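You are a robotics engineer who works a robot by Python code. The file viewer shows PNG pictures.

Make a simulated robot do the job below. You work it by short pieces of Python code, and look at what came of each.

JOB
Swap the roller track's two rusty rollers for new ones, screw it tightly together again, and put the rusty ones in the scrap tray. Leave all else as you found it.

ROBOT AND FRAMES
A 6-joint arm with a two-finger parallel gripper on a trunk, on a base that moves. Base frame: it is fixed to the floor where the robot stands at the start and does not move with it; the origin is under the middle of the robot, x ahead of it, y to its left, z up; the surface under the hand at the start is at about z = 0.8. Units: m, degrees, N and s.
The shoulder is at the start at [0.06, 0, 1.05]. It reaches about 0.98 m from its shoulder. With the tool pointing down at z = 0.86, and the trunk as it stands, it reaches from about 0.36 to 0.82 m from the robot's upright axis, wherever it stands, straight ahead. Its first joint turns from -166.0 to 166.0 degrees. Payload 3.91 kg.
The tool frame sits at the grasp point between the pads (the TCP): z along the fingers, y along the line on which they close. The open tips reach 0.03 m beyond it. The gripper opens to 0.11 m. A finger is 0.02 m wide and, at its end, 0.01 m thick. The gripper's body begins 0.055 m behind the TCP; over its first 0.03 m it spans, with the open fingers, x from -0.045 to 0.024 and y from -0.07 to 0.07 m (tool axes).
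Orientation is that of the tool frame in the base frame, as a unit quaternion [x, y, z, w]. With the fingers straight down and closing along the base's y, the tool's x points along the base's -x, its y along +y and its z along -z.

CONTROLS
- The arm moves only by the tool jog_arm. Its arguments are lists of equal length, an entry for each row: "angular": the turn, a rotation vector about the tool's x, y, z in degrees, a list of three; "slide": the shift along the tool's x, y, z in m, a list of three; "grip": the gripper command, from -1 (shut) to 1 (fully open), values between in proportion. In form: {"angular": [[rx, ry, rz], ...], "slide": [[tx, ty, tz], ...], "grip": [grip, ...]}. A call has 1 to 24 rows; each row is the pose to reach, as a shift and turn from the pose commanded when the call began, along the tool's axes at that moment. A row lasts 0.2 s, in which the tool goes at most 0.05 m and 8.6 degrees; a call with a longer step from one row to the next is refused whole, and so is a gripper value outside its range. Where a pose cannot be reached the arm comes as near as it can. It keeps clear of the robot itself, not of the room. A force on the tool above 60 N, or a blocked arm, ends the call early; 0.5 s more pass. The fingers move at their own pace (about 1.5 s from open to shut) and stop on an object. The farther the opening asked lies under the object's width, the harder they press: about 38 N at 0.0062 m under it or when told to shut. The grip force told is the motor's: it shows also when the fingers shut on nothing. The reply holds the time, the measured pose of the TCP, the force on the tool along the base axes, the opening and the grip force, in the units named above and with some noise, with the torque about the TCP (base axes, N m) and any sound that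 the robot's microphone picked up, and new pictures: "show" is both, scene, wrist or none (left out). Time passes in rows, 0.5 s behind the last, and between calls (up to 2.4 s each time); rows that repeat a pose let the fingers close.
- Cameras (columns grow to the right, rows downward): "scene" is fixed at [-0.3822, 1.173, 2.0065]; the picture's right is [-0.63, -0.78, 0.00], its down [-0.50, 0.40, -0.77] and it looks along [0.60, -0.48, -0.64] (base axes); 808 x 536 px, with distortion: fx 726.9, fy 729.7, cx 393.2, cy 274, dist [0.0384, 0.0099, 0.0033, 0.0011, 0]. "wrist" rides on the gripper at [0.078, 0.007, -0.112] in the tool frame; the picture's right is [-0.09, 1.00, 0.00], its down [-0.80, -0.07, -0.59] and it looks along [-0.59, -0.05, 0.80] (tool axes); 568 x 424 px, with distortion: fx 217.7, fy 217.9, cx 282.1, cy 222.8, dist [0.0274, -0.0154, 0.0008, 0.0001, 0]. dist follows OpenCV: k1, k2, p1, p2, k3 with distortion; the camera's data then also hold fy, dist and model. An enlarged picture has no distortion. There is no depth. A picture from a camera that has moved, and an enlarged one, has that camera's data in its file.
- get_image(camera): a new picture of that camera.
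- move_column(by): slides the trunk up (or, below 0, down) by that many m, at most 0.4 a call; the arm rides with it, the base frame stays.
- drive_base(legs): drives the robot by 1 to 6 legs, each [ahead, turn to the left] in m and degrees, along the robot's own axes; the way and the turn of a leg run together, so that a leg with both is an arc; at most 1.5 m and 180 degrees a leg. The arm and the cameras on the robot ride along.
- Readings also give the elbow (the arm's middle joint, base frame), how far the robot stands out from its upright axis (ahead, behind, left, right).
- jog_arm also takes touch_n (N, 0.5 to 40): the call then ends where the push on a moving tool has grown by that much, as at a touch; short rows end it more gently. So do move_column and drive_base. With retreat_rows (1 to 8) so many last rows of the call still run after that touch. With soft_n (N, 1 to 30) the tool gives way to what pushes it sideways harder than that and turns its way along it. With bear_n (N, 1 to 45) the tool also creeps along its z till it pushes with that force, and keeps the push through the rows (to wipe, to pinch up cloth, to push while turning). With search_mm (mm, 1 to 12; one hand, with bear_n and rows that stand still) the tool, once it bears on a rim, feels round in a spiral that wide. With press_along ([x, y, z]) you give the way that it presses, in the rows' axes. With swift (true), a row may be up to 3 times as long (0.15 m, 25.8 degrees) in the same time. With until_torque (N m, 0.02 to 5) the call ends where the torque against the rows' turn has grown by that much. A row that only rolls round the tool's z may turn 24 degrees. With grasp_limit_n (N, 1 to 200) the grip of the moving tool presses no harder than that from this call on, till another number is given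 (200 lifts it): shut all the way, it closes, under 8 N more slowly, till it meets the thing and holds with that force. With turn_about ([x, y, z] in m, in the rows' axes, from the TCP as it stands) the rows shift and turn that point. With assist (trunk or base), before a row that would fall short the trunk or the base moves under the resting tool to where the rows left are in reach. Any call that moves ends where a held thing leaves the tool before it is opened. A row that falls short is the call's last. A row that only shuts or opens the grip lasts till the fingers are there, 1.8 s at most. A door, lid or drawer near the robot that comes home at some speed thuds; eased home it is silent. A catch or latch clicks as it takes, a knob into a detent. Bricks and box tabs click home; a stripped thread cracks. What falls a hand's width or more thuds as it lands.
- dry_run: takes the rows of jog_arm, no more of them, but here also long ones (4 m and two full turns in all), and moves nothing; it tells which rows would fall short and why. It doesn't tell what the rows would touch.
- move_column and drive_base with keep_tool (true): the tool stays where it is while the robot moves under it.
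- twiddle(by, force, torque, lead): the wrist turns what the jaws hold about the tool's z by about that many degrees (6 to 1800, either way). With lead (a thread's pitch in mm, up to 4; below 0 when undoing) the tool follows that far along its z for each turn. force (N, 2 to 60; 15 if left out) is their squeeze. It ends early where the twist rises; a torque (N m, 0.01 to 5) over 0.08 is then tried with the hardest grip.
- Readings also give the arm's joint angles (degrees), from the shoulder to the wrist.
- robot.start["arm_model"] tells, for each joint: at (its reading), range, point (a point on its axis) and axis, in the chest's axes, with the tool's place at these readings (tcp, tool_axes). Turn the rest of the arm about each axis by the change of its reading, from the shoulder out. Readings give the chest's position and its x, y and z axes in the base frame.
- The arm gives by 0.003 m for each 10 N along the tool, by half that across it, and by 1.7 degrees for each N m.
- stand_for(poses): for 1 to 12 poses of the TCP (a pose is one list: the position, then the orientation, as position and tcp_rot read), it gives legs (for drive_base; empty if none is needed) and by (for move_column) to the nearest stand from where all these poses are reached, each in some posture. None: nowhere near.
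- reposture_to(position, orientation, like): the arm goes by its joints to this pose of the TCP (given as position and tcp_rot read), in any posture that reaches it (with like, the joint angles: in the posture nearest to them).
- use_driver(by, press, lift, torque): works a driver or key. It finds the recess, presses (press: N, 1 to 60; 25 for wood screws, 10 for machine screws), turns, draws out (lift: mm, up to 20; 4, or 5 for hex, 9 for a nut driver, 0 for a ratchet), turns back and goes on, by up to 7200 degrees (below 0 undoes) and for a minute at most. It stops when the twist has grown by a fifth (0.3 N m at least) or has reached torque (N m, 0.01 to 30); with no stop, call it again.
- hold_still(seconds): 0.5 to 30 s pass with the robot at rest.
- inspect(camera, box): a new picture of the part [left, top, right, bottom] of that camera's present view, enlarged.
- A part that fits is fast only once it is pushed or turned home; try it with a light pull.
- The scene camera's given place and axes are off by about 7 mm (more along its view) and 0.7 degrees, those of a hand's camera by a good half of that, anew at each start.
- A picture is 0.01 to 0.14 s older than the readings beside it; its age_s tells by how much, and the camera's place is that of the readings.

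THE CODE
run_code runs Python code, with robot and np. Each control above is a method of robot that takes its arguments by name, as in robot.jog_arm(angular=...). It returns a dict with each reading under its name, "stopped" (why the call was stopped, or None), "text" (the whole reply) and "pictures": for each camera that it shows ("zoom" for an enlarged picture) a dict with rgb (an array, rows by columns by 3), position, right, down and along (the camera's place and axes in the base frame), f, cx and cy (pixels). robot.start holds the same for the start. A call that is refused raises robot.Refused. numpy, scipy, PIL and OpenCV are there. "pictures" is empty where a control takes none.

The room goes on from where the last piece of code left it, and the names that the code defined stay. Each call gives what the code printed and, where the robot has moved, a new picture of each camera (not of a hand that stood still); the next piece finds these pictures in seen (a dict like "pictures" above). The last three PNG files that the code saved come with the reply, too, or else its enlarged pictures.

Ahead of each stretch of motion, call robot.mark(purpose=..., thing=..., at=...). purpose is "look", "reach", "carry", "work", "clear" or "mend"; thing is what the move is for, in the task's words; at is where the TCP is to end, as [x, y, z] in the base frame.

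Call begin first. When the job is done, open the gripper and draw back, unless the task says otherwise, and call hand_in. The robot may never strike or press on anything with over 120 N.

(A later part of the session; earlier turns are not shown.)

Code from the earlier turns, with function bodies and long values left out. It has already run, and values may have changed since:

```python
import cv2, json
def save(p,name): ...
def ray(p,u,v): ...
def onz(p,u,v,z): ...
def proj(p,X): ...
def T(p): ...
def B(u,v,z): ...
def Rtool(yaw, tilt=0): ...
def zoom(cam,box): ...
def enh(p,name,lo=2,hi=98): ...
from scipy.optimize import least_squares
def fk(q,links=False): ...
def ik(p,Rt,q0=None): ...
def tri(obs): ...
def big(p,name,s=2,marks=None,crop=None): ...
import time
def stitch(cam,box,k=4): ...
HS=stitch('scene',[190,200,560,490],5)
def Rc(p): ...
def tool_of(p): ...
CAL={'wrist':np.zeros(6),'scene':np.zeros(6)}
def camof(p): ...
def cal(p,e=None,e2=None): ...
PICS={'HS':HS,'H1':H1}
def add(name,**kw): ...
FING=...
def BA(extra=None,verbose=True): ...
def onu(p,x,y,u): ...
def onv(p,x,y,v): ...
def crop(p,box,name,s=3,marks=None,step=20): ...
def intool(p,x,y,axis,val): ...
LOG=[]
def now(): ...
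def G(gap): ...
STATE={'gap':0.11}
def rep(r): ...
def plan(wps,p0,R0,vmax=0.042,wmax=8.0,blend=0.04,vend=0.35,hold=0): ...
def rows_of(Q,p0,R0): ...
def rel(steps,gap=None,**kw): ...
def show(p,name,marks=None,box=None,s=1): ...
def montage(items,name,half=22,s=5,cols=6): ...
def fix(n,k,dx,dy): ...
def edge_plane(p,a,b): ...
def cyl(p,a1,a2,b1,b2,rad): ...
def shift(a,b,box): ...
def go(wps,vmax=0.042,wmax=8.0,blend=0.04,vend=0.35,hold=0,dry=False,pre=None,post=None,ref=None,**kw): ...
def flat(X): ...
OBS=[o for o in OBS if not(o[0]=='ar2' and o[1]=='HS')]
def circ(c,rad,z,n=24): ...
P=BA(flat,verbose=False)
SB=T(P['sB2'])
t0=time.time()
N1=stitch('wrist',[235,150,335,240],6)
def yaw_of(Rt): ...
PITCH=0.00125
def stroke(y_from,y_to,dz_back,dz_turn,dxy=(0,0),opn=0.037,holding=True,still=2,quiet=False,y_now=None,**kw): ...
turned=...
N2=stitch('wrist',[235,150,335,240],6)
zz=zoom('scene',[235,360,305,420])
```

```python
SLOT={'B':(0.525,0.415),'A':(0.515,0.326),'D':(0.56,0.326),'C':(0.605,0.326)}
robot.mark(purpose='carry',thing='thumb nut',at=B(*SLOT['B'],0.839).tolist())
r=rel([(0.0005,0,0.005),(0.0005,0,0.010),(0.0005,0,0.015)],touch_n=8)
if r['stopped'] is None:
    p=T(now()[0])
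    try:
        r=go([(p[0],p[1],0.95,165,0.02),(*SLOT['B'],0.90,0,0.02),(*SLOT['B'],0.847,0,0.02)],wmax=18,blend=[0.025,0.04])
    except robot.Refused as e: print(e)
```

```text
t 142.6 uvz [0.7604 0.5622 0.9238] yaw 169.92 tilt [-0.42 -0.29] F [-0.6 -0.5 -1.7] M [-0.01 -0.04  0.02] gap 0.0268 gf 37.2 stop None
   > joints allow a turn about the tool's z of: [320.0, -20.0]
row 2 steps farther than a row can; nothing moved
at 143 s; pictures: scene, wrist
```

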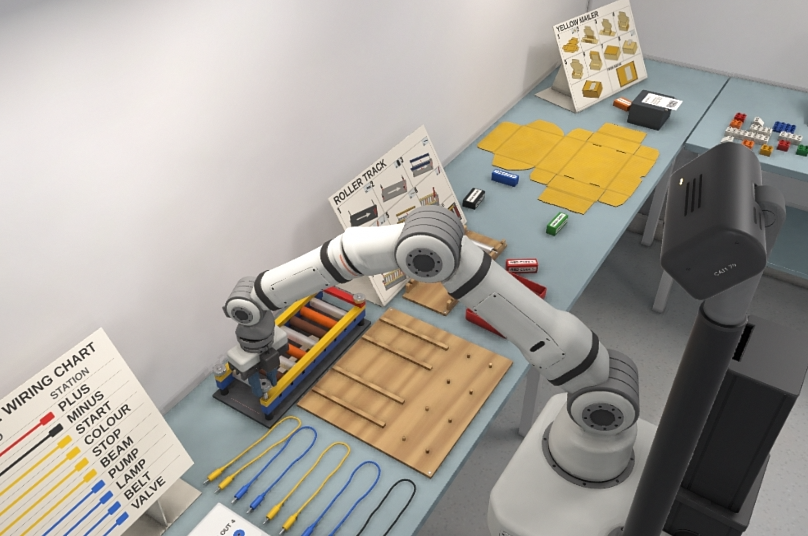

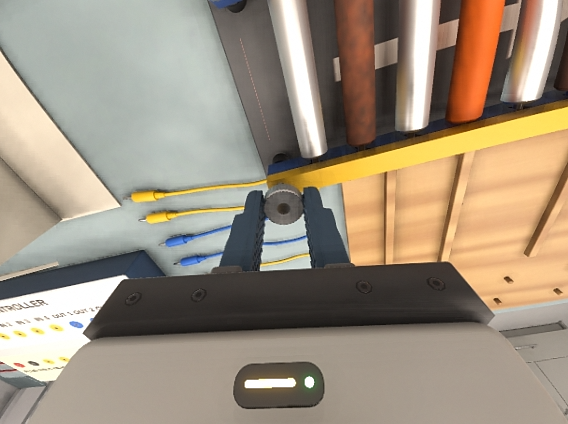

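```python
def place_down(depth,touch=3,n=None,**kw):
    n=n or int(np.ceil(depth/0.002))
    return rel([(0,0,-depth*s) for s in np.linspace(0,1,n+1)[1:]],touch_n=touch,**kw)
p=T(now()[0])
robot.mark(purpose='carry',thing='thumb nut',at=B(*SLOT['B'],0.839).tolist())
r=go([(p[0],p[1],0.95,168,0.02),(*SLOT['B'],0.90,90,0.02),(*SLOT['B'],0.845,90,0.02)],wmax=8.3,blend=[0.025,0.04])
r=place_down(0.010)
save(zoom('scene',[380,370,470,440]),'z1.png')
```

```text
t 145.6 uvz [0.5268 0.417  0.8458] yaw 90.52 tilt [0.12 0.13] F [-1.   0.6 -0.9] M [ 0.01  0.01 -0.01] gap 0.0268 gf 37.6 stop None
   > joints allow a turn about the tool's z of: [250.0, -90.0]
t 147.2 uvz [0.5253 0.4151 0.8401] yaw 90.39 tilt [0.22 0.04] F [-0.6 -0.1  1.1] M [-0.03 -0.   -0.04] gap 0.0268 gf 37.4 stop stopped in row 5: the force on the tool changed by as much as was asked; the commanded pose now lies on the row's line, as far along as the tool got
   > joints allow a turn about the tool's z of: [250.0, -90.0]
   > stopped in row 5: the force on the tool changed by as much as was asked; the commanded pose now lies on the row's line, as far along as the tool got
at 147 s; pictures: scene, wrist, z1.png
```

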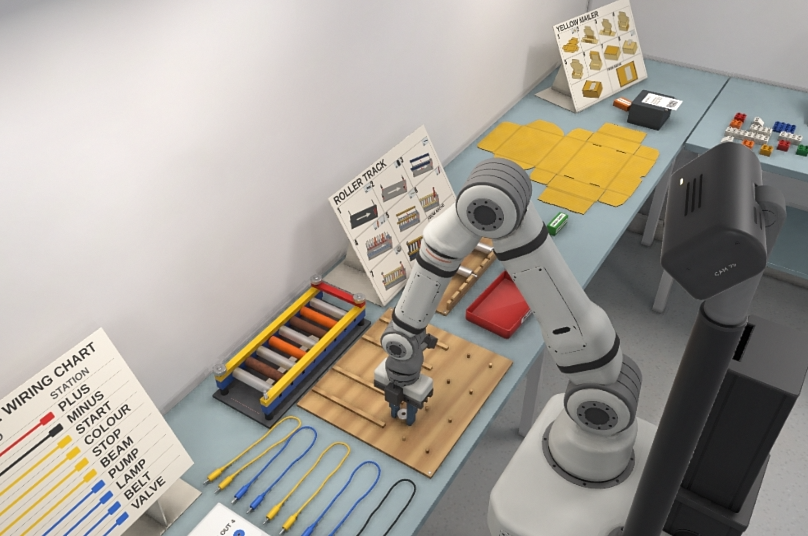

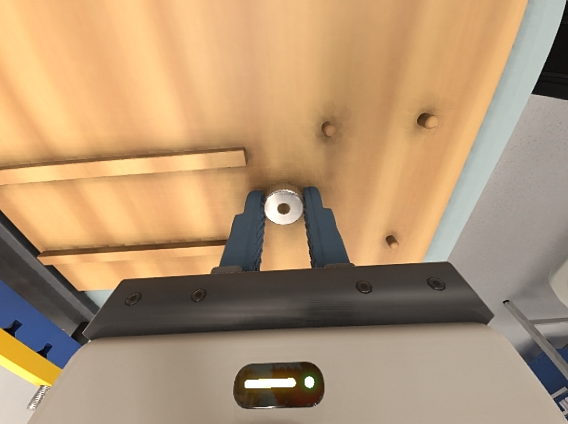

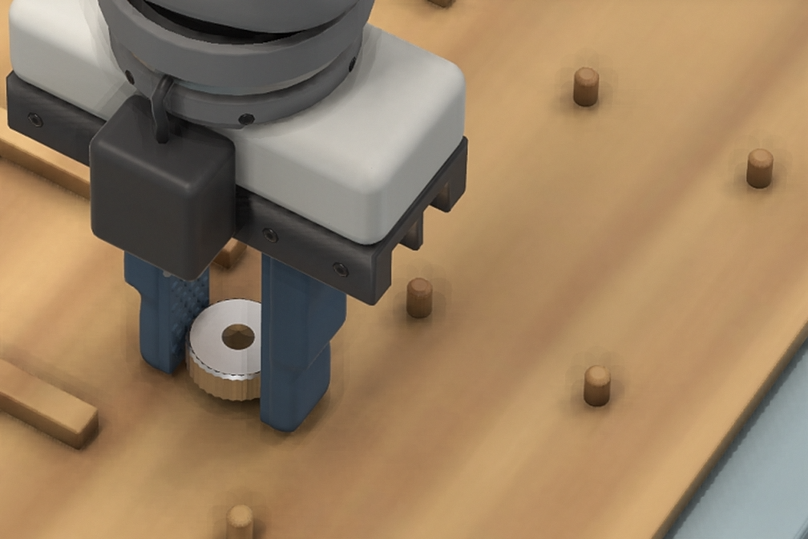

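```python
NUTZ={'B':0.8401}; NUTP={'B':T(now()[0])}
H5=stitch('wrist',[150,90,460,270],4); PICS['H5']=H5
HS7=stitch('scene',[200,265,380,430],6); PICS['HS7']=HS7; c7=cal(HS7)
show(c7,'z1.png'); show(cal(H5),'z2.png',[P[k] for k in P if k[0] in 'bp'])
Wst=zoom('wrist',[0,330,95,424]); save(Wst,'z3.png')
```

```text
at 147 s; pictures: z1.png, z2.png, z3.png
```

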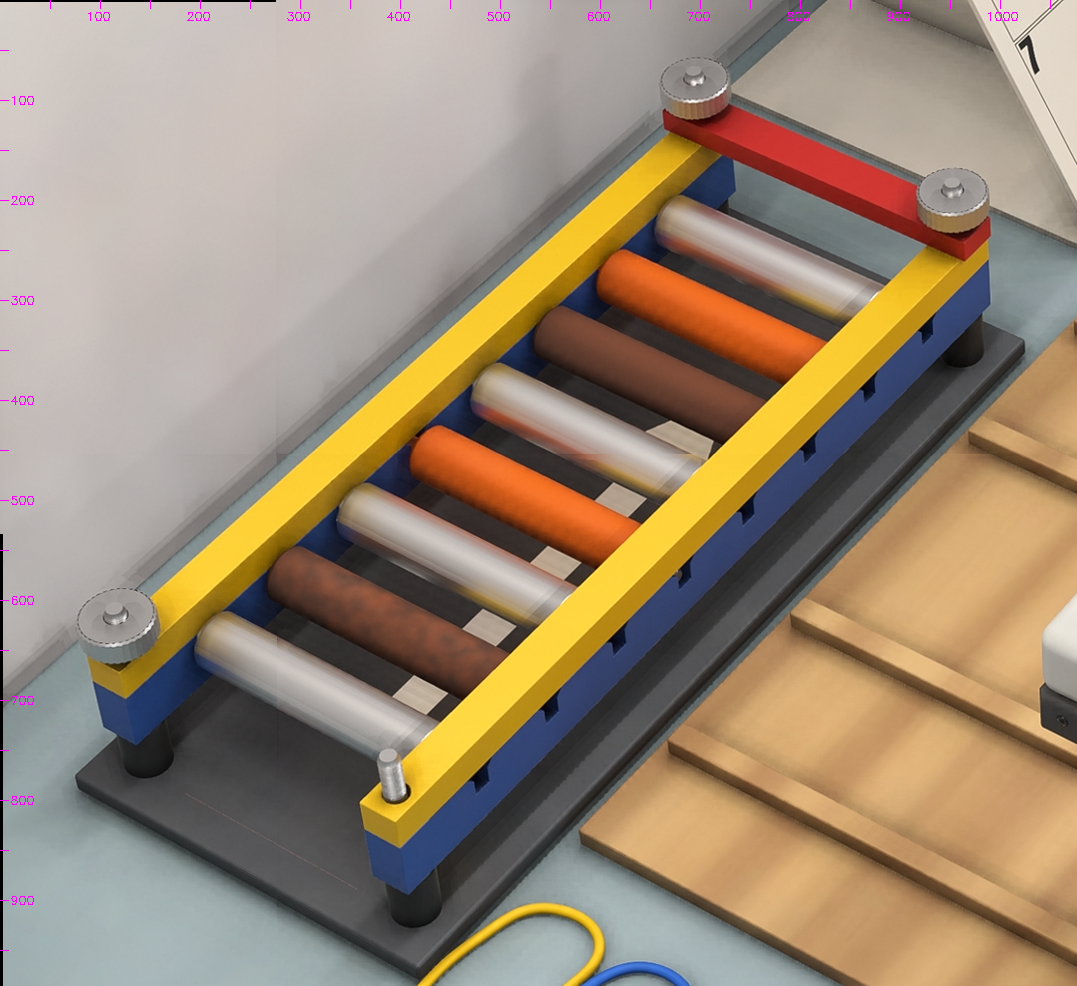

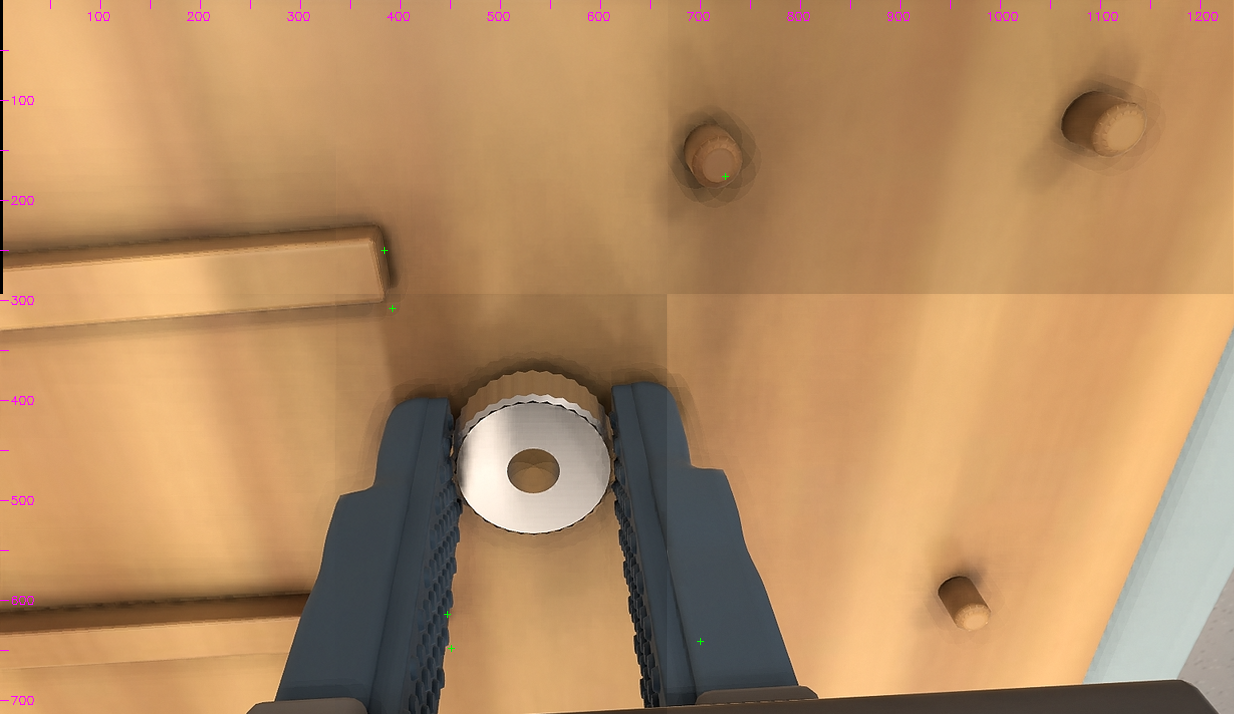

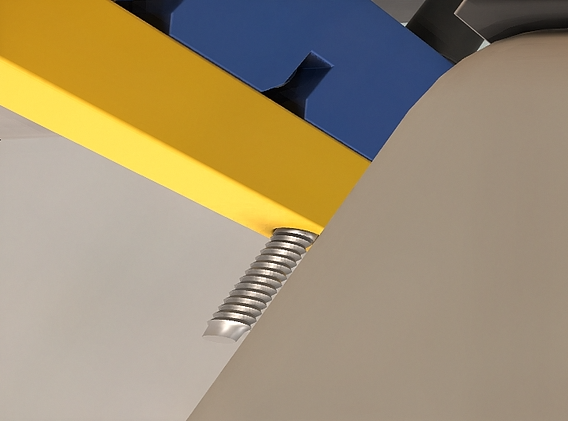

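```python
n0=len(OBS)
add('p3',H5=(718,164)); add('b3l',H5=(383,301)); add('b3r',H5=(376,238)); add('p7',H5=(1124,127),HS=(1297,1089)); add('p8',H5=(974,618),HS=(1184,1240))
add('sB2',HS7=(387,756)); add('sA2',HS7=(114,609)); add('sC2',HS7=(693,71),H4b=(75,716)); add('sD2',HS7=(952,184)); add('rnl2',HS7=(408,894))
montage([(n+' '+k,PICS[k],uv) for n,k,uv in OBS[n0:]],'z1.png',half=20,s=5,cols=7)
```

```text
at 147 s; pictures: z1.png
```

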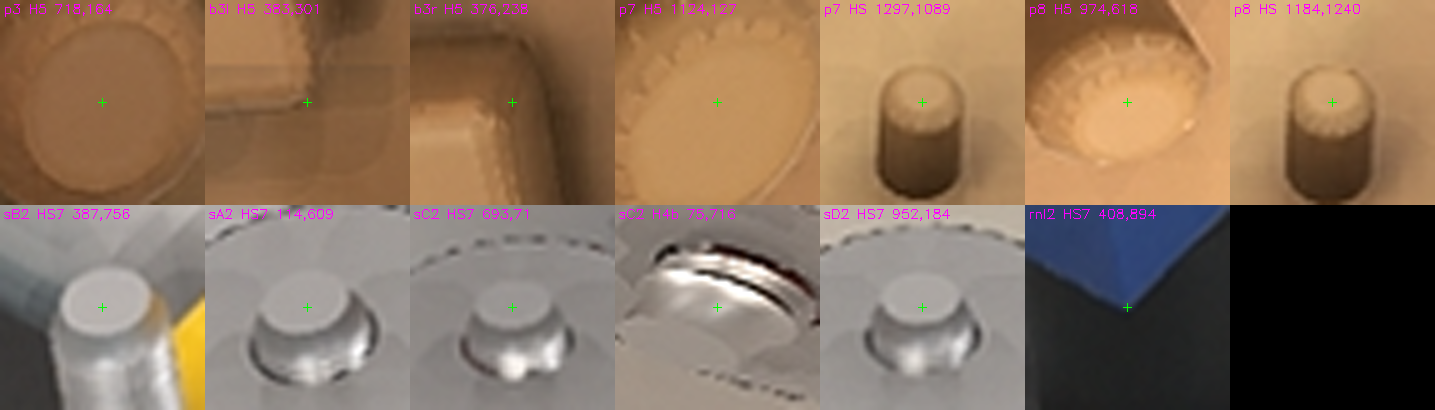

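```python
fix('p3','H5',0,1);fix('b3l','H5',.5,.5);fix('b3r','H5',-1,0);fix('p7','H5',-.5,1.5);fix('p8','H5',2,3);fix('p7','HS',-.3,-1);fix('p8','HS',-.3,-1);fix('sB2','HS7',.6,-1.2);fix('sC2','HS7',.3,-.6);fix('sC2','H4b',-8,7)
OBS=[o for o in OBS if o[0] not in('sA2','sD2')]
flat0=flat
def flat(X): return np.r_[flat0(X),[(X[n][2]-X['p1'][2])/0.0003 for n in('p7','p8')]]
P=BA(flat); c7=cal(HS7)
SB=T(P['sB2']); SC=T(P['sC2']); SA=T(onz(c7,114,607.7,SB[2])); SD=T(onz(c7,952,182.4,SC[2]))
print(SA,SB,SC,SD,SA-SB,SC-SD,SB-SD,SA-SC)
for uv in [(3,700),(735,57)]: print('back',T(onz(c7,*uv,0.802)))
```

```text
wrist [-2.1831 -1.6479  3.2785] [ 0.7453  0.296  -0.3038] sd [0.2524 1.8032 2.4131] [0.1162 0.0617 0.0612]
scene [-3.264  -1.1941  8.2381] [ 0.1213 -0.5    -0.0586]
finger [0.0263 0.0094] [0.003  0.0002]
big res [('b3r', 'H2', [-0.3, -2.3]), ('H1', (1532, 896), [-1.1, 3.1])]
ar1 [0.8907 0.3673 0.8074] [0.0016 0.0016 0.0052]
ar2 [0.8332 0.3671 0.8074] [0.0005 0.0012 0.0052]
b1fl [0.7304 0.2015 0.8173] [0.0007 0.0006 0.003 ]
b1l [0.5469 0.2006 0.8173] [0.0005 0.0005 0.003 ]
b2fl [0.7311 0.2741 0.8171] [0.0005 0.0005 0.003 ]
b2l [0.5469 0.2728 0.8173] [0.0004 0.0004 0.003 ]
b3fl [0.7302 0.3879 0.8176] [0.0003 0.0003 0.003 ]
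b3l [0.5463 0.3868 0.8177] [0.0003 0.0003 0.003 ]
b3r [0.5461 0.3774 0.8172] [0.0003 0.0003 0.003 ]
b4fl [0.7298 0.4607 0.8174] [0.0003 0.0003 0.003 ]
b4l [0.5461 0.4601 0.8172] [0.0003 0.0003 0.003 ]
b4r [0.5458 0.451  0.817 ] [0.0003 0.0003 0.003 ]
bcl [0.7349 0.5056 0.8091] [0.0004 0.0003 0.0031]
bs1 [0.73   0.1532 0.8102] [0.001  0.0007 0.0032]
fil [0.8751 0.5758 0.8339] [0.0007 0.0004 0.0031]
p1 [0.4973 0.1902 0.8194] [0.0005 0.0005 0.003 ]
p2 [0.4968 0.2801 0.8194] [0.0004 0.0004 0.003 ]
p3 [0.4959 0.37   0.8194] [0.0003 0.0003 0.003 ]
p4 [0.4954 0.4601 0.8192] [0.0004 0.0004 0.003 ]
p7 [0.441  0.3692 0.8194] [0.0005 0.0004 0.003 ]
p8 [0.4405 0.4597 0.8196] [0.0005 0.0005 0.003 ]
rnl [0.7892 0.574  0.834 ] [0.0005 0.0005 0.0031]
rnl2 [0.7507 0.5744 0.8339] [0.0004 0.0003 0.0031]
rnr [0.7912 0.2247 0.8339] [0.0008 0.0006 0.0031]
rs1 [0.6166 0.089  0.8105] [0.0009 0.0009 0.0033]
sB [0.7978 0.564  0.8899] [0.0006 0.0005 0.0031]
sB2 [0.7597 0.5643 0.8899] [0.0005 0.0003 0.0031]
sC2 [0.8878 0.2348 0.8982] [0.0015 0.0012 0.0032]
[0.8835 0.5656 0.8899] [0.7597 0.5643 0.8899] [0.8878 0.2348 0.8982] [0.7639 0.2333 0.8982] [ 0.1238  0.0013 -0.    ] [0.1239 0.0015 0.    ] [-0.0042  0.331  -0.0083] [-0.0043  0.3308 -0.0083]
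back [0.9546 0.569  0.802 ]
back [0.9554 0.1312 0.802 ]
at 147 s; pictures: none, as the robot has not moved
```

```python
TIP=0.0263
GZ=0.0110   # TCP height over the stud's top when a tight nut is gripped
robot.mark(purpose='reach',thing='thumb nut',at=B(SA[0],SA[1],SA[2]+GZ).tolist())
r=go([(*NUTP['B'][:2],0.93,85,0.038),(0.72,0.50,0.955,25,0.038),(SA[0],SA[1],0.95,-20,0.038),(SA[0],SA[1],SA[2]+GZ,-20,0.038)],pre=0.038,wmax=8.3,blend=[0.04,0.08,0.025],vend=0.25)
def nutview(S,name='z1.png',dz=-0.004):
    N=stitch('wrist',[235,150,335,240],6); show(cal(N),name,np.vstack([circ(S,0.0135,S[2]+dz),[B(*S)]])); return N
N3=nutview(SA); save(zoom('scene',[185,290,300,400]),'z2.png')
```

```text
t 151.8 uvz [0.8833 0.564  0.8992] yaw -20.07 tilt [0.28 0.03] F [0.8 0.6 2.3] M [-0.03 -0.01  0.03] gap 0.0379 gf 0.1 stop None
   > joints allow a turn about the tool's z of: [130.0, -210.0]
at 152 s; pictures: scene, wrist, z1.png, z2.png
```

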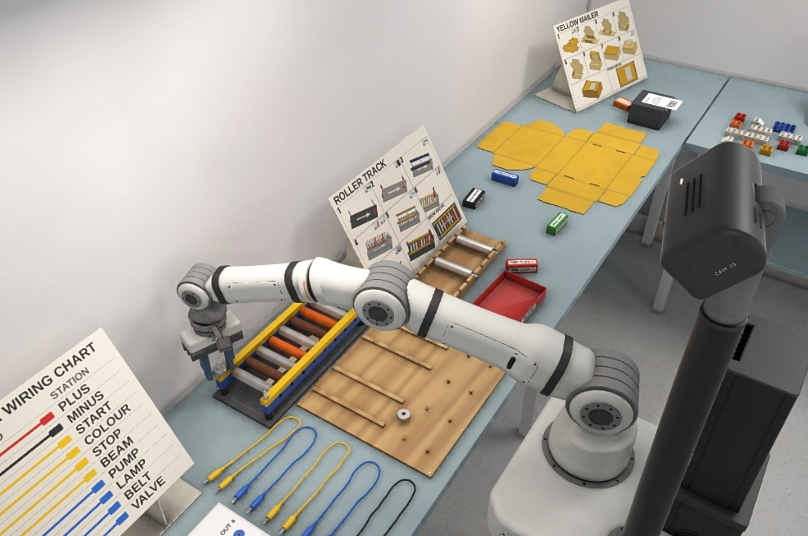

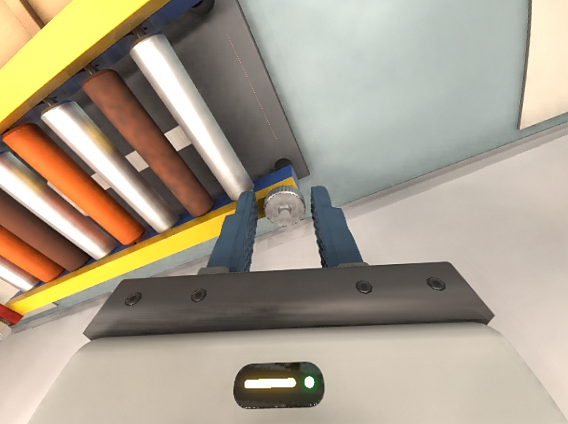

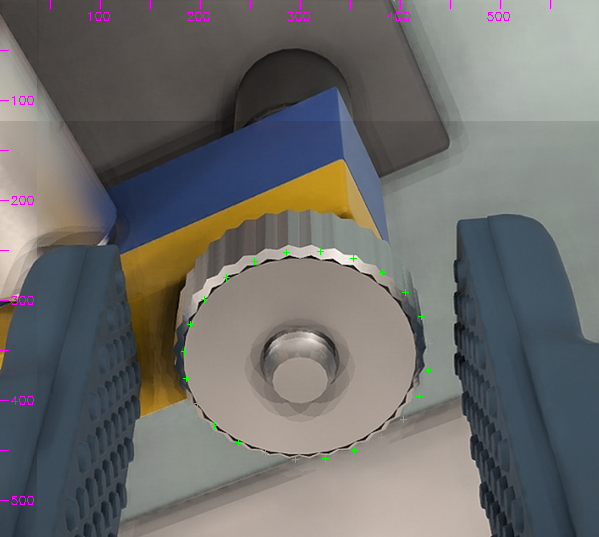

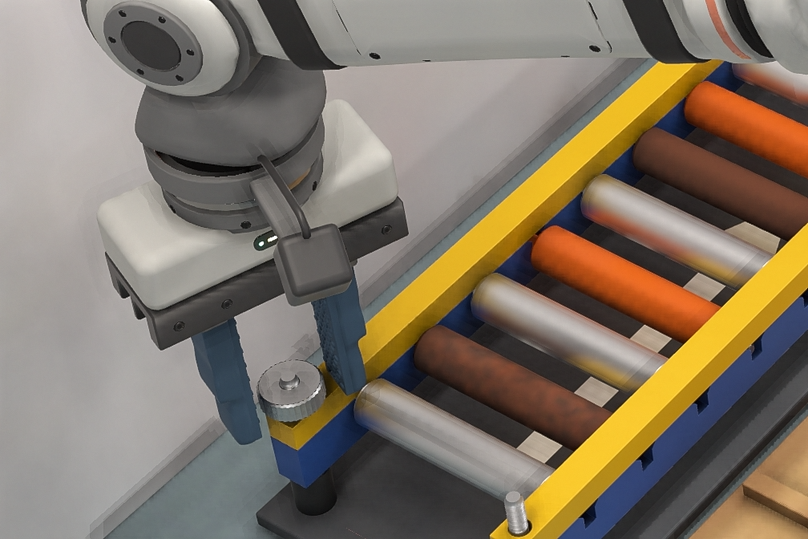

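```python
def stroke(y_from,y_to,dz_back,dz_turn,dxy=(0,0),opn=0.037,holding=True,still=0,step=23.9,y_now=None,**kw):
    """open, roll back to y_from, shut, roll to y_to; ends holding. Shifts are from the commanded pose."""
    p0,R0=now(); y0=yaw_of(R0) if y_now is None else y_now
    ang=[];sl=[];gr=[]
    def row(y,d,g): ang.append([0,0,-float(y-y0)]); sl.append((R0.T@B(*d)).tolist()); gr.append(G(g))
    d1=np.array([dxy[0],dxy[1],dz_back])
    if holding: row(y0,(0,0,0),opn)
    if y_from is None: y_from=y0
    n=int(np.ceil(abs(y_from-y0)/23.9))
    if n==0 and np.linalg.norm(d1)>1e-4: n=1
    for s in np.linspace(0,1,n+1)[1:]: row(y0+(y_from-y0)*s,d1*s,opn)
    row(y_from,d1,0.020)
    n=int(np.ceil(abs(y_to-y_from)/step))
    for s in np.linspace(0,1,n+1)[1:]: row(y_from+(y_to-y_from)*s,d1+np.array([0,0,dz_turn*s]),0.020)
    for i in range(still): row(y_to,d1+np.array([0,0,dz_turn]),0.020)
    r=robot.jog_arm(angular=ang,slide=sl,grip=gr,**kw); STATE['gap']=0.020
    return rep(r)
PICS['N3']=N3; add('sA2',N3=(300.5,380),HS7=(114,607.7)); add('fil',N3=(335.5,87))
P=BA(flat,verbose=False); SA=T(P['sA2']); print(SA)
robot.mark(purpose='work',thing='thumb nut',at=B(SA[0],SA[1],SA[2]+GZ+0.006).tolist())
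d=SA+[0,0,GZ]-T(now()[0])
r=stroke(None,105,d[2],PITCH*125/360,dxy=d[:2],holding=False,step=12.6,still=2); turned=125
N4=nutview(SA); save(zoom('scene',[185,290,300,400]),'z2.png')
```

```text
[0.8832 0.5652 0.8897]
t 154.9 uvz [0.8841 0.5655 0.9005] yaw 104.71 tilt [-0.21  0.13] F [-1.2 -1.3  0.1] M [-0.01  0.01 -0.01] gap 0.0265 gf 37.0 stop None
   > mean force: [-1.35, -0.56, -0.07]
   > joints allow a turn about the tool's z of: [260.0, -80.0]
at 155 s; pictures: scene, wrist, z1.png, z2.png
```

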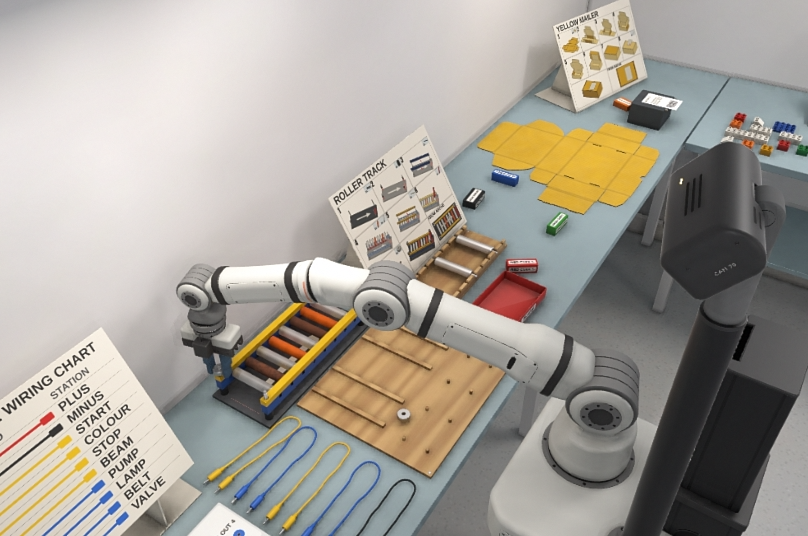

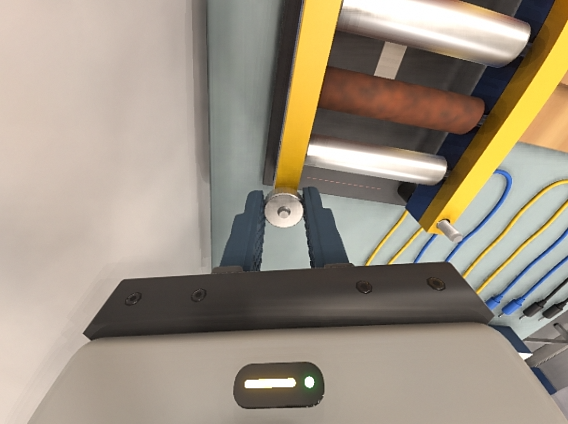

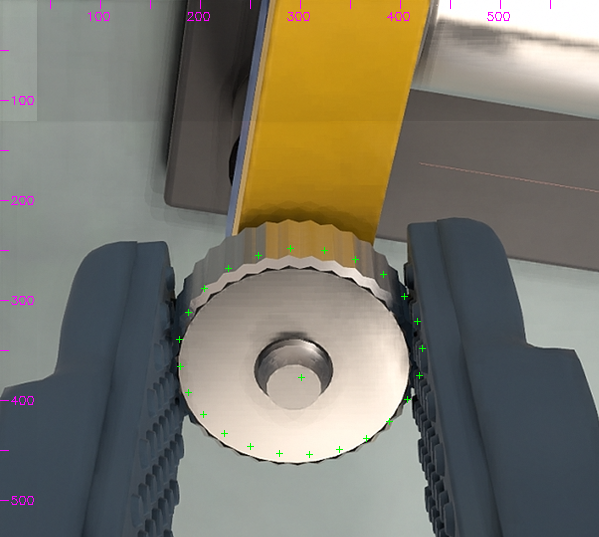

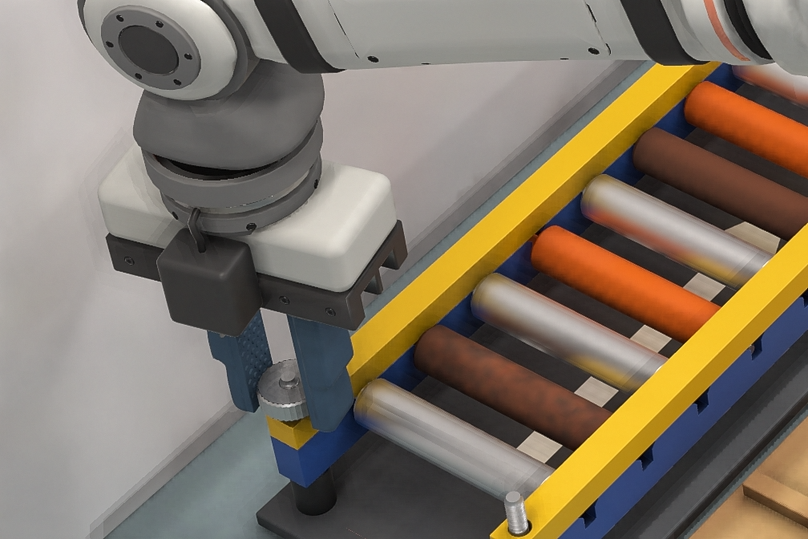

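```python
PICS['N4']=N4; add('sA2',N4=(293.5,387))
P=BA(flat,verbose=False); SA=T(P['sA2']); print(SA,CAL['wrist'][:3]*1e3,np.degrees(CAL['wrist'][3:]))
def meanF(r):
    for l in r['text'].split('\n'):
        if l.startswith('mean force'): return T(np.array(json.loads(l.split(':')[1])))
    return T(np.array(r['ft_force']))
_rep=rep
def rep(r):
    r2=dict(r); r2['text']='\n'.join(l for l in r['text'].split('\n') if not l.startswith(('joints allow','stopped in row'))); _rep(r2); return r
def undo(S,ya,yb,turned,test_from=1300,limit=2300):
    bias=0
    while turned<limit:
        sp=yb-ya; test=turned+sp>=test_from
        nb=0.002 if test else 0
        r=stroke(ya,yb,-bias,PITCH*sp/360+nb,still=2 if test else 0,y_now=yb); bias=nb; turned+=sp
        if r['stopped']: return turned,False
        if test:
            f=meanF(r); print('turned',turned,'Fz',f[2])
            if f[2]>-2.0: return turned,True
    return turned,False
turned,free=undo(SA,-100,105,turned)
N5=nutview(SA,dz=0.003); save(zoom('scene',[195,335,255,400]),'z2.png')
```

```text
[0.8832 0.5659 0.8898] [-1.7251 -2.0446  3.4938] [ 0.7408  0.2262 -0.2963]
t 160.4 uvz [0.8841 0.5654 0.9008] yaw 104.77 tilt [-0.19  0.11] F [ 1.1 -2.6  0.3] M [-0.02 -0.   -0.03] gap 0.0263 gf 37.0 stop None
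t 165.7 uvz [0.8827 0.5649 0.9032] yaw 105.04 tilt [-0.12 -0.11] F [-1.9 -2.3  1.2] M [ 0.05 -0.05 -0.02] gap 0.0264 gf 37.3 stop None
t 171.0 uvz [0.8824 0.5659 0.9008] yaw 105.26 tilt [-0.12  0.03] F [ 0.7 -2.7 -1.5] M [ 0.01 -0.03 -0.04] gap 0.0266 gf 37.6 stop None
t 176.3 uvz [0.8826 0.5649 0.9035] yaw 105.00 tilt [-0.22  0.14] F [ 1.7 -3.5 -0.8] M [-0.17 -0.16 -0.04] gap 0.0266 gf 37.9 stop None
t 181.8 uvz [0.8834 0.5649 0.9044] yaw 105.06 tilt [-0.18  0.05] F [ 0.9 -1.7  0.1] M [ 0.   -0.02 -0.03] gap 0.0267 gf 37.7 stop None
t 187.4 uvz [0.8844 0.5655 0.9055] yaw 104.79 tilt [-0.36  0.14] F [-0.8 -1.6 -4.2] M [-0.03 -0.    0.04] gap 0.0263 gf 37.1 stop None
   > mean force: [0.1, -2.8, -3.56]
turned 1355 Fz -3.56
t 193.6 uvz [0.8831 0.5652 0.9071] yaw 104.95 tilt [-0.12  0.12] F [-0.3  0.2 -0.1] M [-0.03 -0.    0.01] gap 0.0261 gf 37.4 stop None
   > mean force: [0.44, 0.18, -0.47]
turned 1560 Fz -0.47
at 194 s; pictures: scene, wrist, z1.png, z2.png
```

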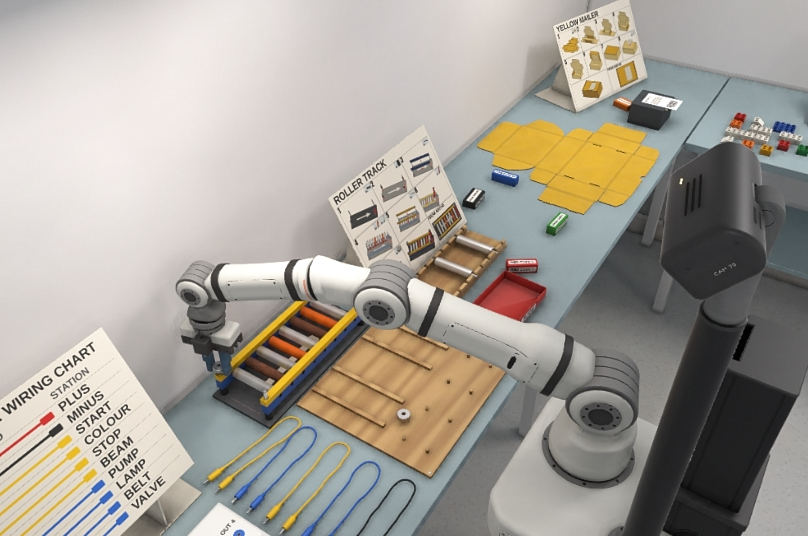

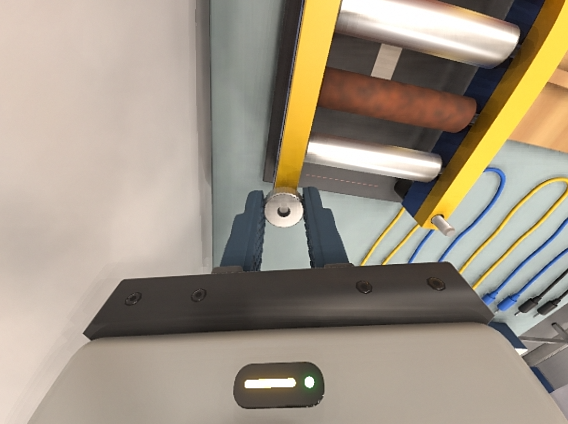

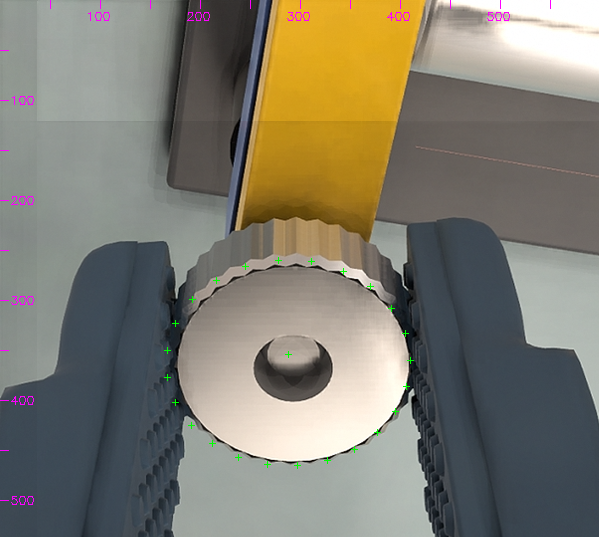

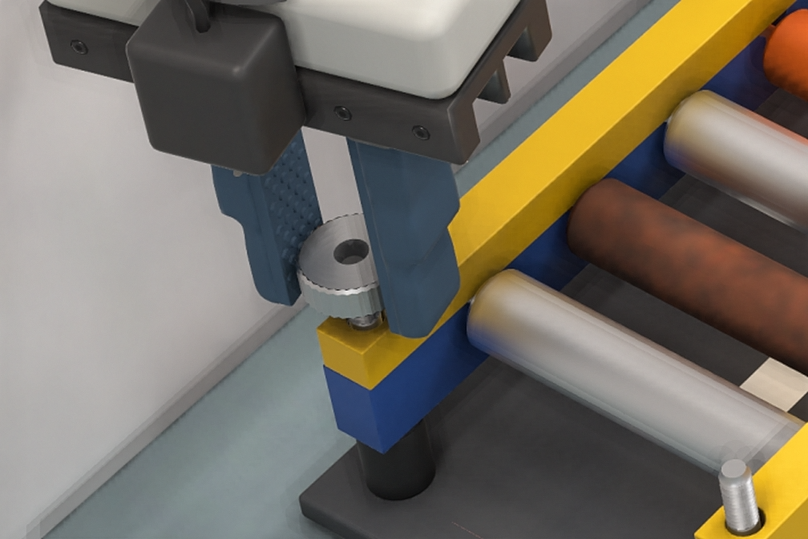

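```python
def lift_and_park(k,yaw):
    robot.mark(purpose='carry',thing='thumb nut',at=B(*SLOT[k],0.8395).tolist())
    r=rel([(0,0,0.005),(0,0,0.010),(0,0,0.016)],touch_n=8)
    if r['stopped']: return False
    p0,R0=now(); p=T(p0); y=yaw_of(R0)
    r=go([(p[0]-0.004,p[1],p[2]+0.025,y,0.02),(*SLOT[k],0.925,yaw,0.02),(*SLOT[k],0.845,yaw,0.02)],wmax=8.3,blend=[0.02,0.05])
    r=place_down(0.010); p=T(now()[0]); NUTP[k]=p; NUTZ[k]=p[2]
    return True
print(lift_and_park('A',0))
save(zoom('scene',[370,340,480,440]),'z1.png')
```

```text
t 194.8 uvz [0.8845 0.566  0.9234] yaw 104.77 tilt [-0.18 -0.04] F [-0.5  0.7 -0.4] M [ 0.01 -0.01  0.  ] gap 0.0261 gf 36.8 stop None
t 198.3 uvz [0.5146 0.3247 0.845 ] yaw 0.01 tilt [0.39 0.16] F [ 0.8  0.3 -1.1] M [0.03 0.   0.01] gap 0.0261 gf 37.6 stop None
t 199.8 uvz [0.5128 0.3255 0.8381] yaw 0.03 tilt [0.39 0.25] F [-0.2 -0.7 -0.1] M [-0.01  0.03 -0.02] gap 0.0261 gf 37.3 stop stopped in row 5: the force on the tool changed by as much as was asked; the commanded pose now lies on the row's line, as far along as the tool got
True
at 200 s; pictures: scene, wrist, z1.png
```

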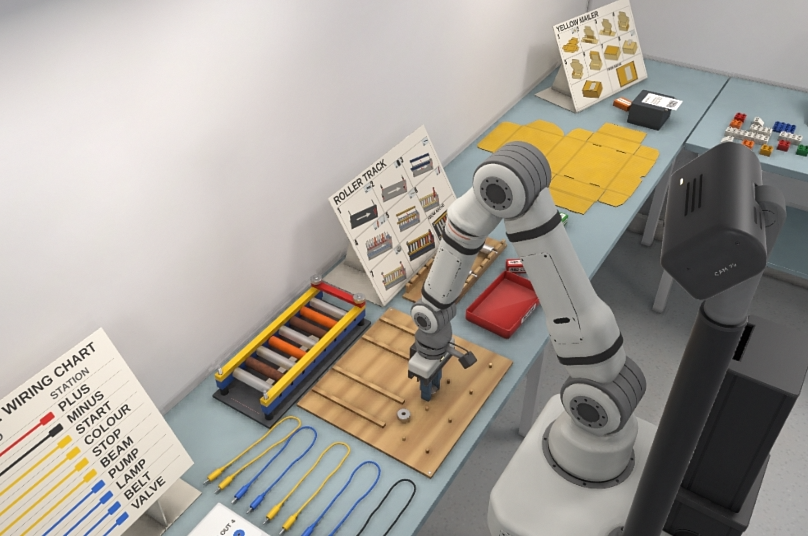

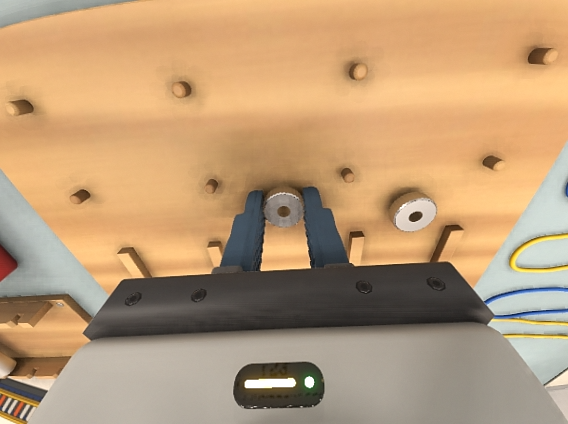

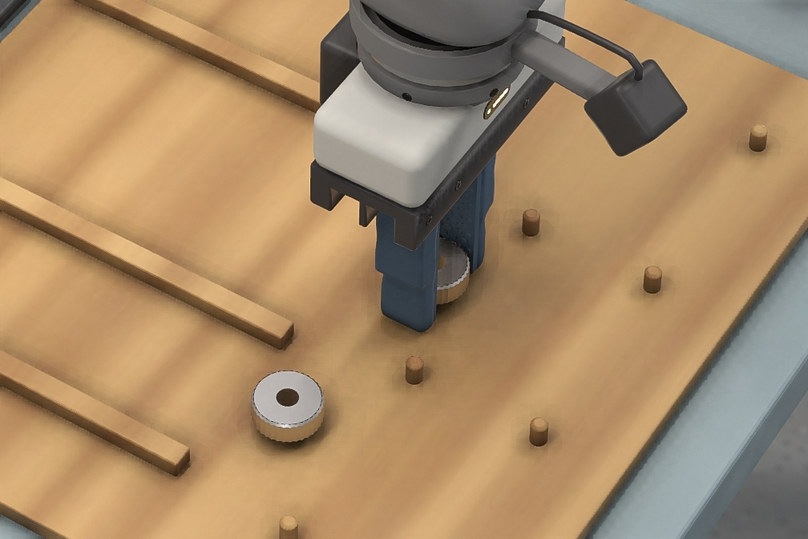

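```python
H6=stitch('wrist',[0,30,568,260],4); PICS['H6']=H6; c6_=cal(H6); cS=cal(HS)
P['p5']=onz(cS,1498.5,818,P['p1'][2]); P['p6']=onz(cS,1401.5,948,P['p1'][2])
names=['p1','p2','p3','p4','p5','p6','p7','p8','b1l','b2l','b3r','b4r']
montage([(n,H6,proj(c6_,P[n])[0]) for n in names]+[('p5',HS,(1498.5,818)),('p6',HS,(1401.5,948))],'z1.png',half=32,s=3,cols=7)
```

```text
at 200 s; pictures: z1.png
```

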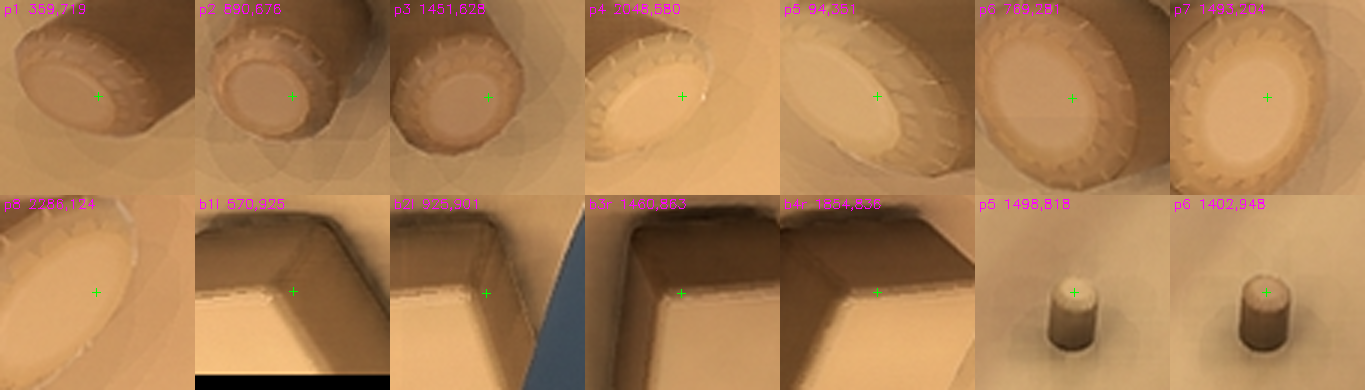

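```python
Dd=np.array([Rt.T@(a-b) for a,b,Rt in LOG]); print(Dd*1e3); print(Dd.mean(0)*1e3,Dd.std(0)*1e3)
print([round(zoom('wrist',[200,100,300,175])['age_s'],3) for i in range(3)])
```

```text
[[ 0.4426  0.4543  1.6566]
 [ 1.3212  0.5428  0.1891]
 [-0.0381  0.1063  0.3821]
 [ 0.7184  1.1391  0.3755]
 [-0.1829 -0.6548  0.3166]
 [-0.1449  0.1576 -0.9575]
 [-0.7585 -1.5034  0.9992]
 [-0.7138 -0.6379  0.2168]
 [-0.004   0.5941  1.4034]
 [ 0.0753 -1.0346 -0.2397]
 [-0.7847  2.8522  0.3085]
 [-0.4668  2.8598  1.0452]
 [-0.1684 -0.4404 -0.7364]
 [ 0.391   1.749   0.3536]
 [-1.2121  0.7775  0.0943]
 [ 0.445  -0.6081 -0.8998]
 [-0.1344  2.2582  0.3556]
 [-0.1525  2.3089  0.2791]
 [ 0.7291  0.1982  1.0218]
 [ 1.1035 -0.0554 -0.2506]
 [-0.0779 -0.6246  0.7312]
 [-0.1489 -0.3529 -0.137 ]
 [-0.0832  2.2788  0.3506]
 [ 0.4757  1.3324  0.3646]
 [-0.1653  2.1574 -0.5527]
 [-0.3252 -0.6444  0.7257]
 [-0.9656 -0.1676  0.3074]]
[-0.0306  0.5571  0.2853] [0.5894 1.2408 0.6289]
[0.034, 0.034, 0.034]
at 200 s; pictures: 289_zoom.png, 290_zoom.png, 291_zoom.png
```

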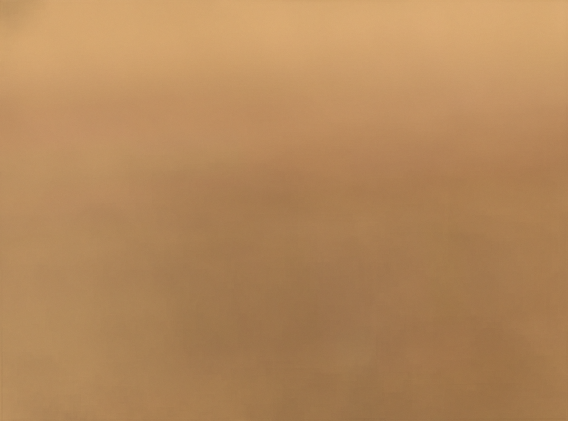

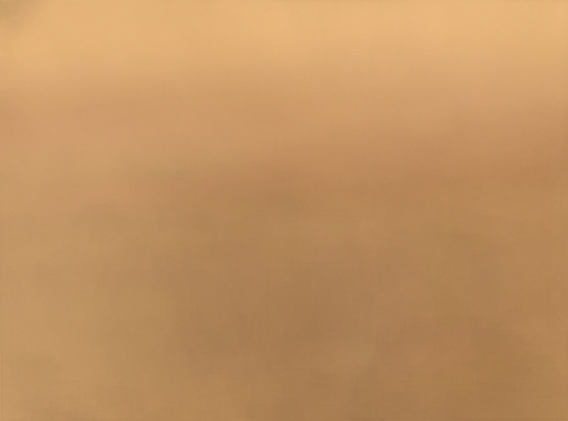

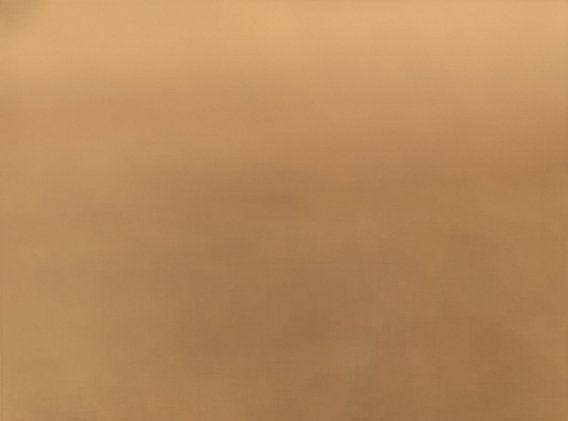

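```python
for a,b,Rt in LOG[16:25]: print(T(a)*1e3,T(b)*1e3)
```

```text
[881.8695 565.0425 900.2   ] [884.0886 565.4873 900.5489]
[881.8386 564.9474 900.5   ] [884.1106 565.3895 900.7732]
[882.7302 564.1319 902.2   ] [882.7306 564.8896 903.2203]
[882.7563 564.8595 901.1   ] [882.4124 565.909  900.8474]
[883.1653 565.1472 902.8   ] [882.5839 564.9132 903.5335]
[883.7026 565.1829 904.5   ] [883.4004 564.947  904.364 ]
[882.1548 564.9498 905.2   ] [884.3802 565.4533 905.5421]
[881.9694 564.3791 906.7   ] [883.1347 565.1833 907.0605]
[882.3711 565.6155 924.    ] [884.4998 566.0041 923.4477]
at 200 s; pictures: none, as the robot has not moved
```

```python
offs={'p1':(-9,0),'p2':(-8.5,.7),'p3':(-8.5,2),'p4':(-9,2.5),'p5':(-12.5,-.5),'p6':(-9.5,1.5),'p7':(-7,3.5),'p8':(-10.5,3),'b1l':(-6.5,-1),'b2l':(-5,-.5),'b3r':(-6.5,0),'b4r':(-9.5,0)}
for n,o in offs.items(): add(n,H6=proj(c6_,P[n])[0]+o)
add('p5',HS=(1498.5,817.5)); add('p6',HS=(1401.5,947.5))
def BA(extra=None,verbose=True):
    names=sorted(set(o[0] for o in OBS)); ni={n:i for i,n in enumerate(names)}
    X0=[P[n] if n in P else tri([(cal(PICS[k]),uv) for m,k,uv in OBS if m==n])[0] for n in names]
    key=lambda k:tuple(np.round(PICS[k]['position'],5))
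    ks=sorted(set(key(k) for k in PICS if camof(PICS[k])=='wrist')); wi={k:ks.index(key(k)) for k in PICS if camof(PICS[k])=='wrist'}; nw=len(ks)
    grp={k:(np.array([ni[n] for n,kk,uv in OBS if kk==k],int),np.array([uv for n,kk,uv in OBS if kk==k])) for k in PICS}
    grp={k:g for k,g in grp.items() if len(g[0])}
    def un(x): return x[:6],x[6:12],x[12:14],x[14:14+6*nw].reshape(-1,6),x[14+6*nw:].reshape(-1,3)
    def f(x,ret=False):
        ew,es,fg,ep,X=un(x); res={}
        for k,(ii,uv) in grp.items():
            C=cal(PICS[k],ew,ep[wi[k]]) if k in wi else cal(PICS[k],es)
            res[k]=(proj(C,X[ii])-uv)/1.2
        fr=[]
        for k,uv,sx,sy,kw in FING:
            pt,Rt=tool_of(PICS[kw]); fr.append((proj(cal(PICS[k],ew if k in wi else es),pt+Rt@np.array([sx*fg[1],sy*0.055,fg[0]]))[0]-uv)/(1.5 if k in wi else 3))
        if ret: return res,fr
        out=[np.concatenate([v.ravel() for v in res.values()]),np.ravel(fr),ew[:3]/0.004,ew[3:]/0.007,es[:3]/0.008,es[3:]/0.012,[(fg[0]-0.03)/0.004,(fg[1]-0.01)/0.001],(ep[:,:3]/0.0008).ravel(),(ep[:,3:]/0.0022).ravel()]
        if extra: out.append(extra({n:X[ni[n]] for n in names}))
        return np.concatenate(out)
    x0=np.r_[CAL['wrist'],CAL['scene'],TIP,0.0094,np.zeros(6*nw),np.ravel(X0)]
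    s=least_squares(f,x0,x_scale=1e-3,loss='soft_l1',f_scale=2,max_nfev=40)
    ew,es,fg,ep,X=un(s.x); CAL['wrist'],CAL['scene']=ew,es
    sd=np.sqrt(np.diag(np.linalg.inv(s.jac.T@s.jac)))
    print('wrist',ew[:3]*1e3,np.degrees(ew[3:]),'sd',sd[:3]*1e3,np.degrees(sd[3:6])); print('scene',es[:3]*1e3,np.degrees(es[3:])); print('finger',fg,sd[12:14])
    rs,fr=f(s.x,True); print('big res',[(names[i],k,r_.round(1).tolist()) for k in rs for i,r_ in zip(grp[k][0],rs[k]) if np.linalg.norm(r_)>2],np.round(fr,1).tolist())
    if verbose:
        for n in names: print(n,T(X[ni[n]]))
    BA.fg=fg
    return {n:X[ni[n]] for n in names}
flat1=flat
def flat(X): return np.r_[flat1(X),[(X[n][2]-X['p1'][2])/0.0003 for n in('p5','p6')],(X['sA2'][2]-X['sB2'][2])/0.0002]
P=BA(flat)
```

```text
wrist [-2.1525 -1.6053  2.9701] [ 0.5923  0.2597 -0.2411] sd [0.331  1.824  2.4508] [0.1176 0.1022 0.0878]
scene [-3.8136 -0.9967  8.7565] [ 0.1387 -0.4746  0.0017]
finger [0.0257 0.0093] [0.003  0.0002]
big res [] [[-0.0, 0.2], [0.4, -0.9], [-0.8, 0.0], [-0.5, 2.3], [-0.6, -0.2], [0.9, 0.4]]
ar1 [0.8914 0.3668 0.8069]
ar2 [0.8337 0.3666 0.8069]
b1fl [0.7305 0.2013 0.8176]
b1l [0.5469 0.2007 0.8177]
b2fl [0.7308 0.2739 0.8176]
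b2l [0.5469 0.2731 0.8177]
b3fl [0.7304 0.3874 0.8179]
b3l [0.5464 0.3868 0.818 ]
b3r [0.5462 0.3774 0.8176]
b4fl [0.73   0.4603 0.8178]
b4l [0.5463 0.4599 0.8176]
b4r [0.546  0.4507 0.8174]
bcl [0.7351 0.5055 0.8098]
bs1 [0.7299 0.1532 0.8109]
fil [0.8755 0.5754 0.8347]
p1 [0.4972 0.1904 0.8199]
p2 [0.4969 0.2802 0.8199]
p3 [0.4962 0.37   0.8199]
p4 [0.4958 0.4601 0.8198]
p5 [0.4423 0.1901 0.8199]
p6 [0.442  0.2799 0.8199]
p7 [0.4413 0.3695 0.8199]
p8 [0.4408 0.4598 0.82  ]
rnl [0.7894 0.5737 0.8348]
rnl2 [0.7507 0.5743 0.8348]
rnr [0.791  0.2247 0.8348]
rs1 [0.6165 0.0892 0.8111]
sA2 [0.8832 0.5656 0.8908]
sB [0.7979 0.5637 0.8907]
sB2 [0.7596 0.5643 0.8908]
sC2 [0.8866 0.2354 0.8997]
at 200 s; pictures: none, as the robot has not moved
```

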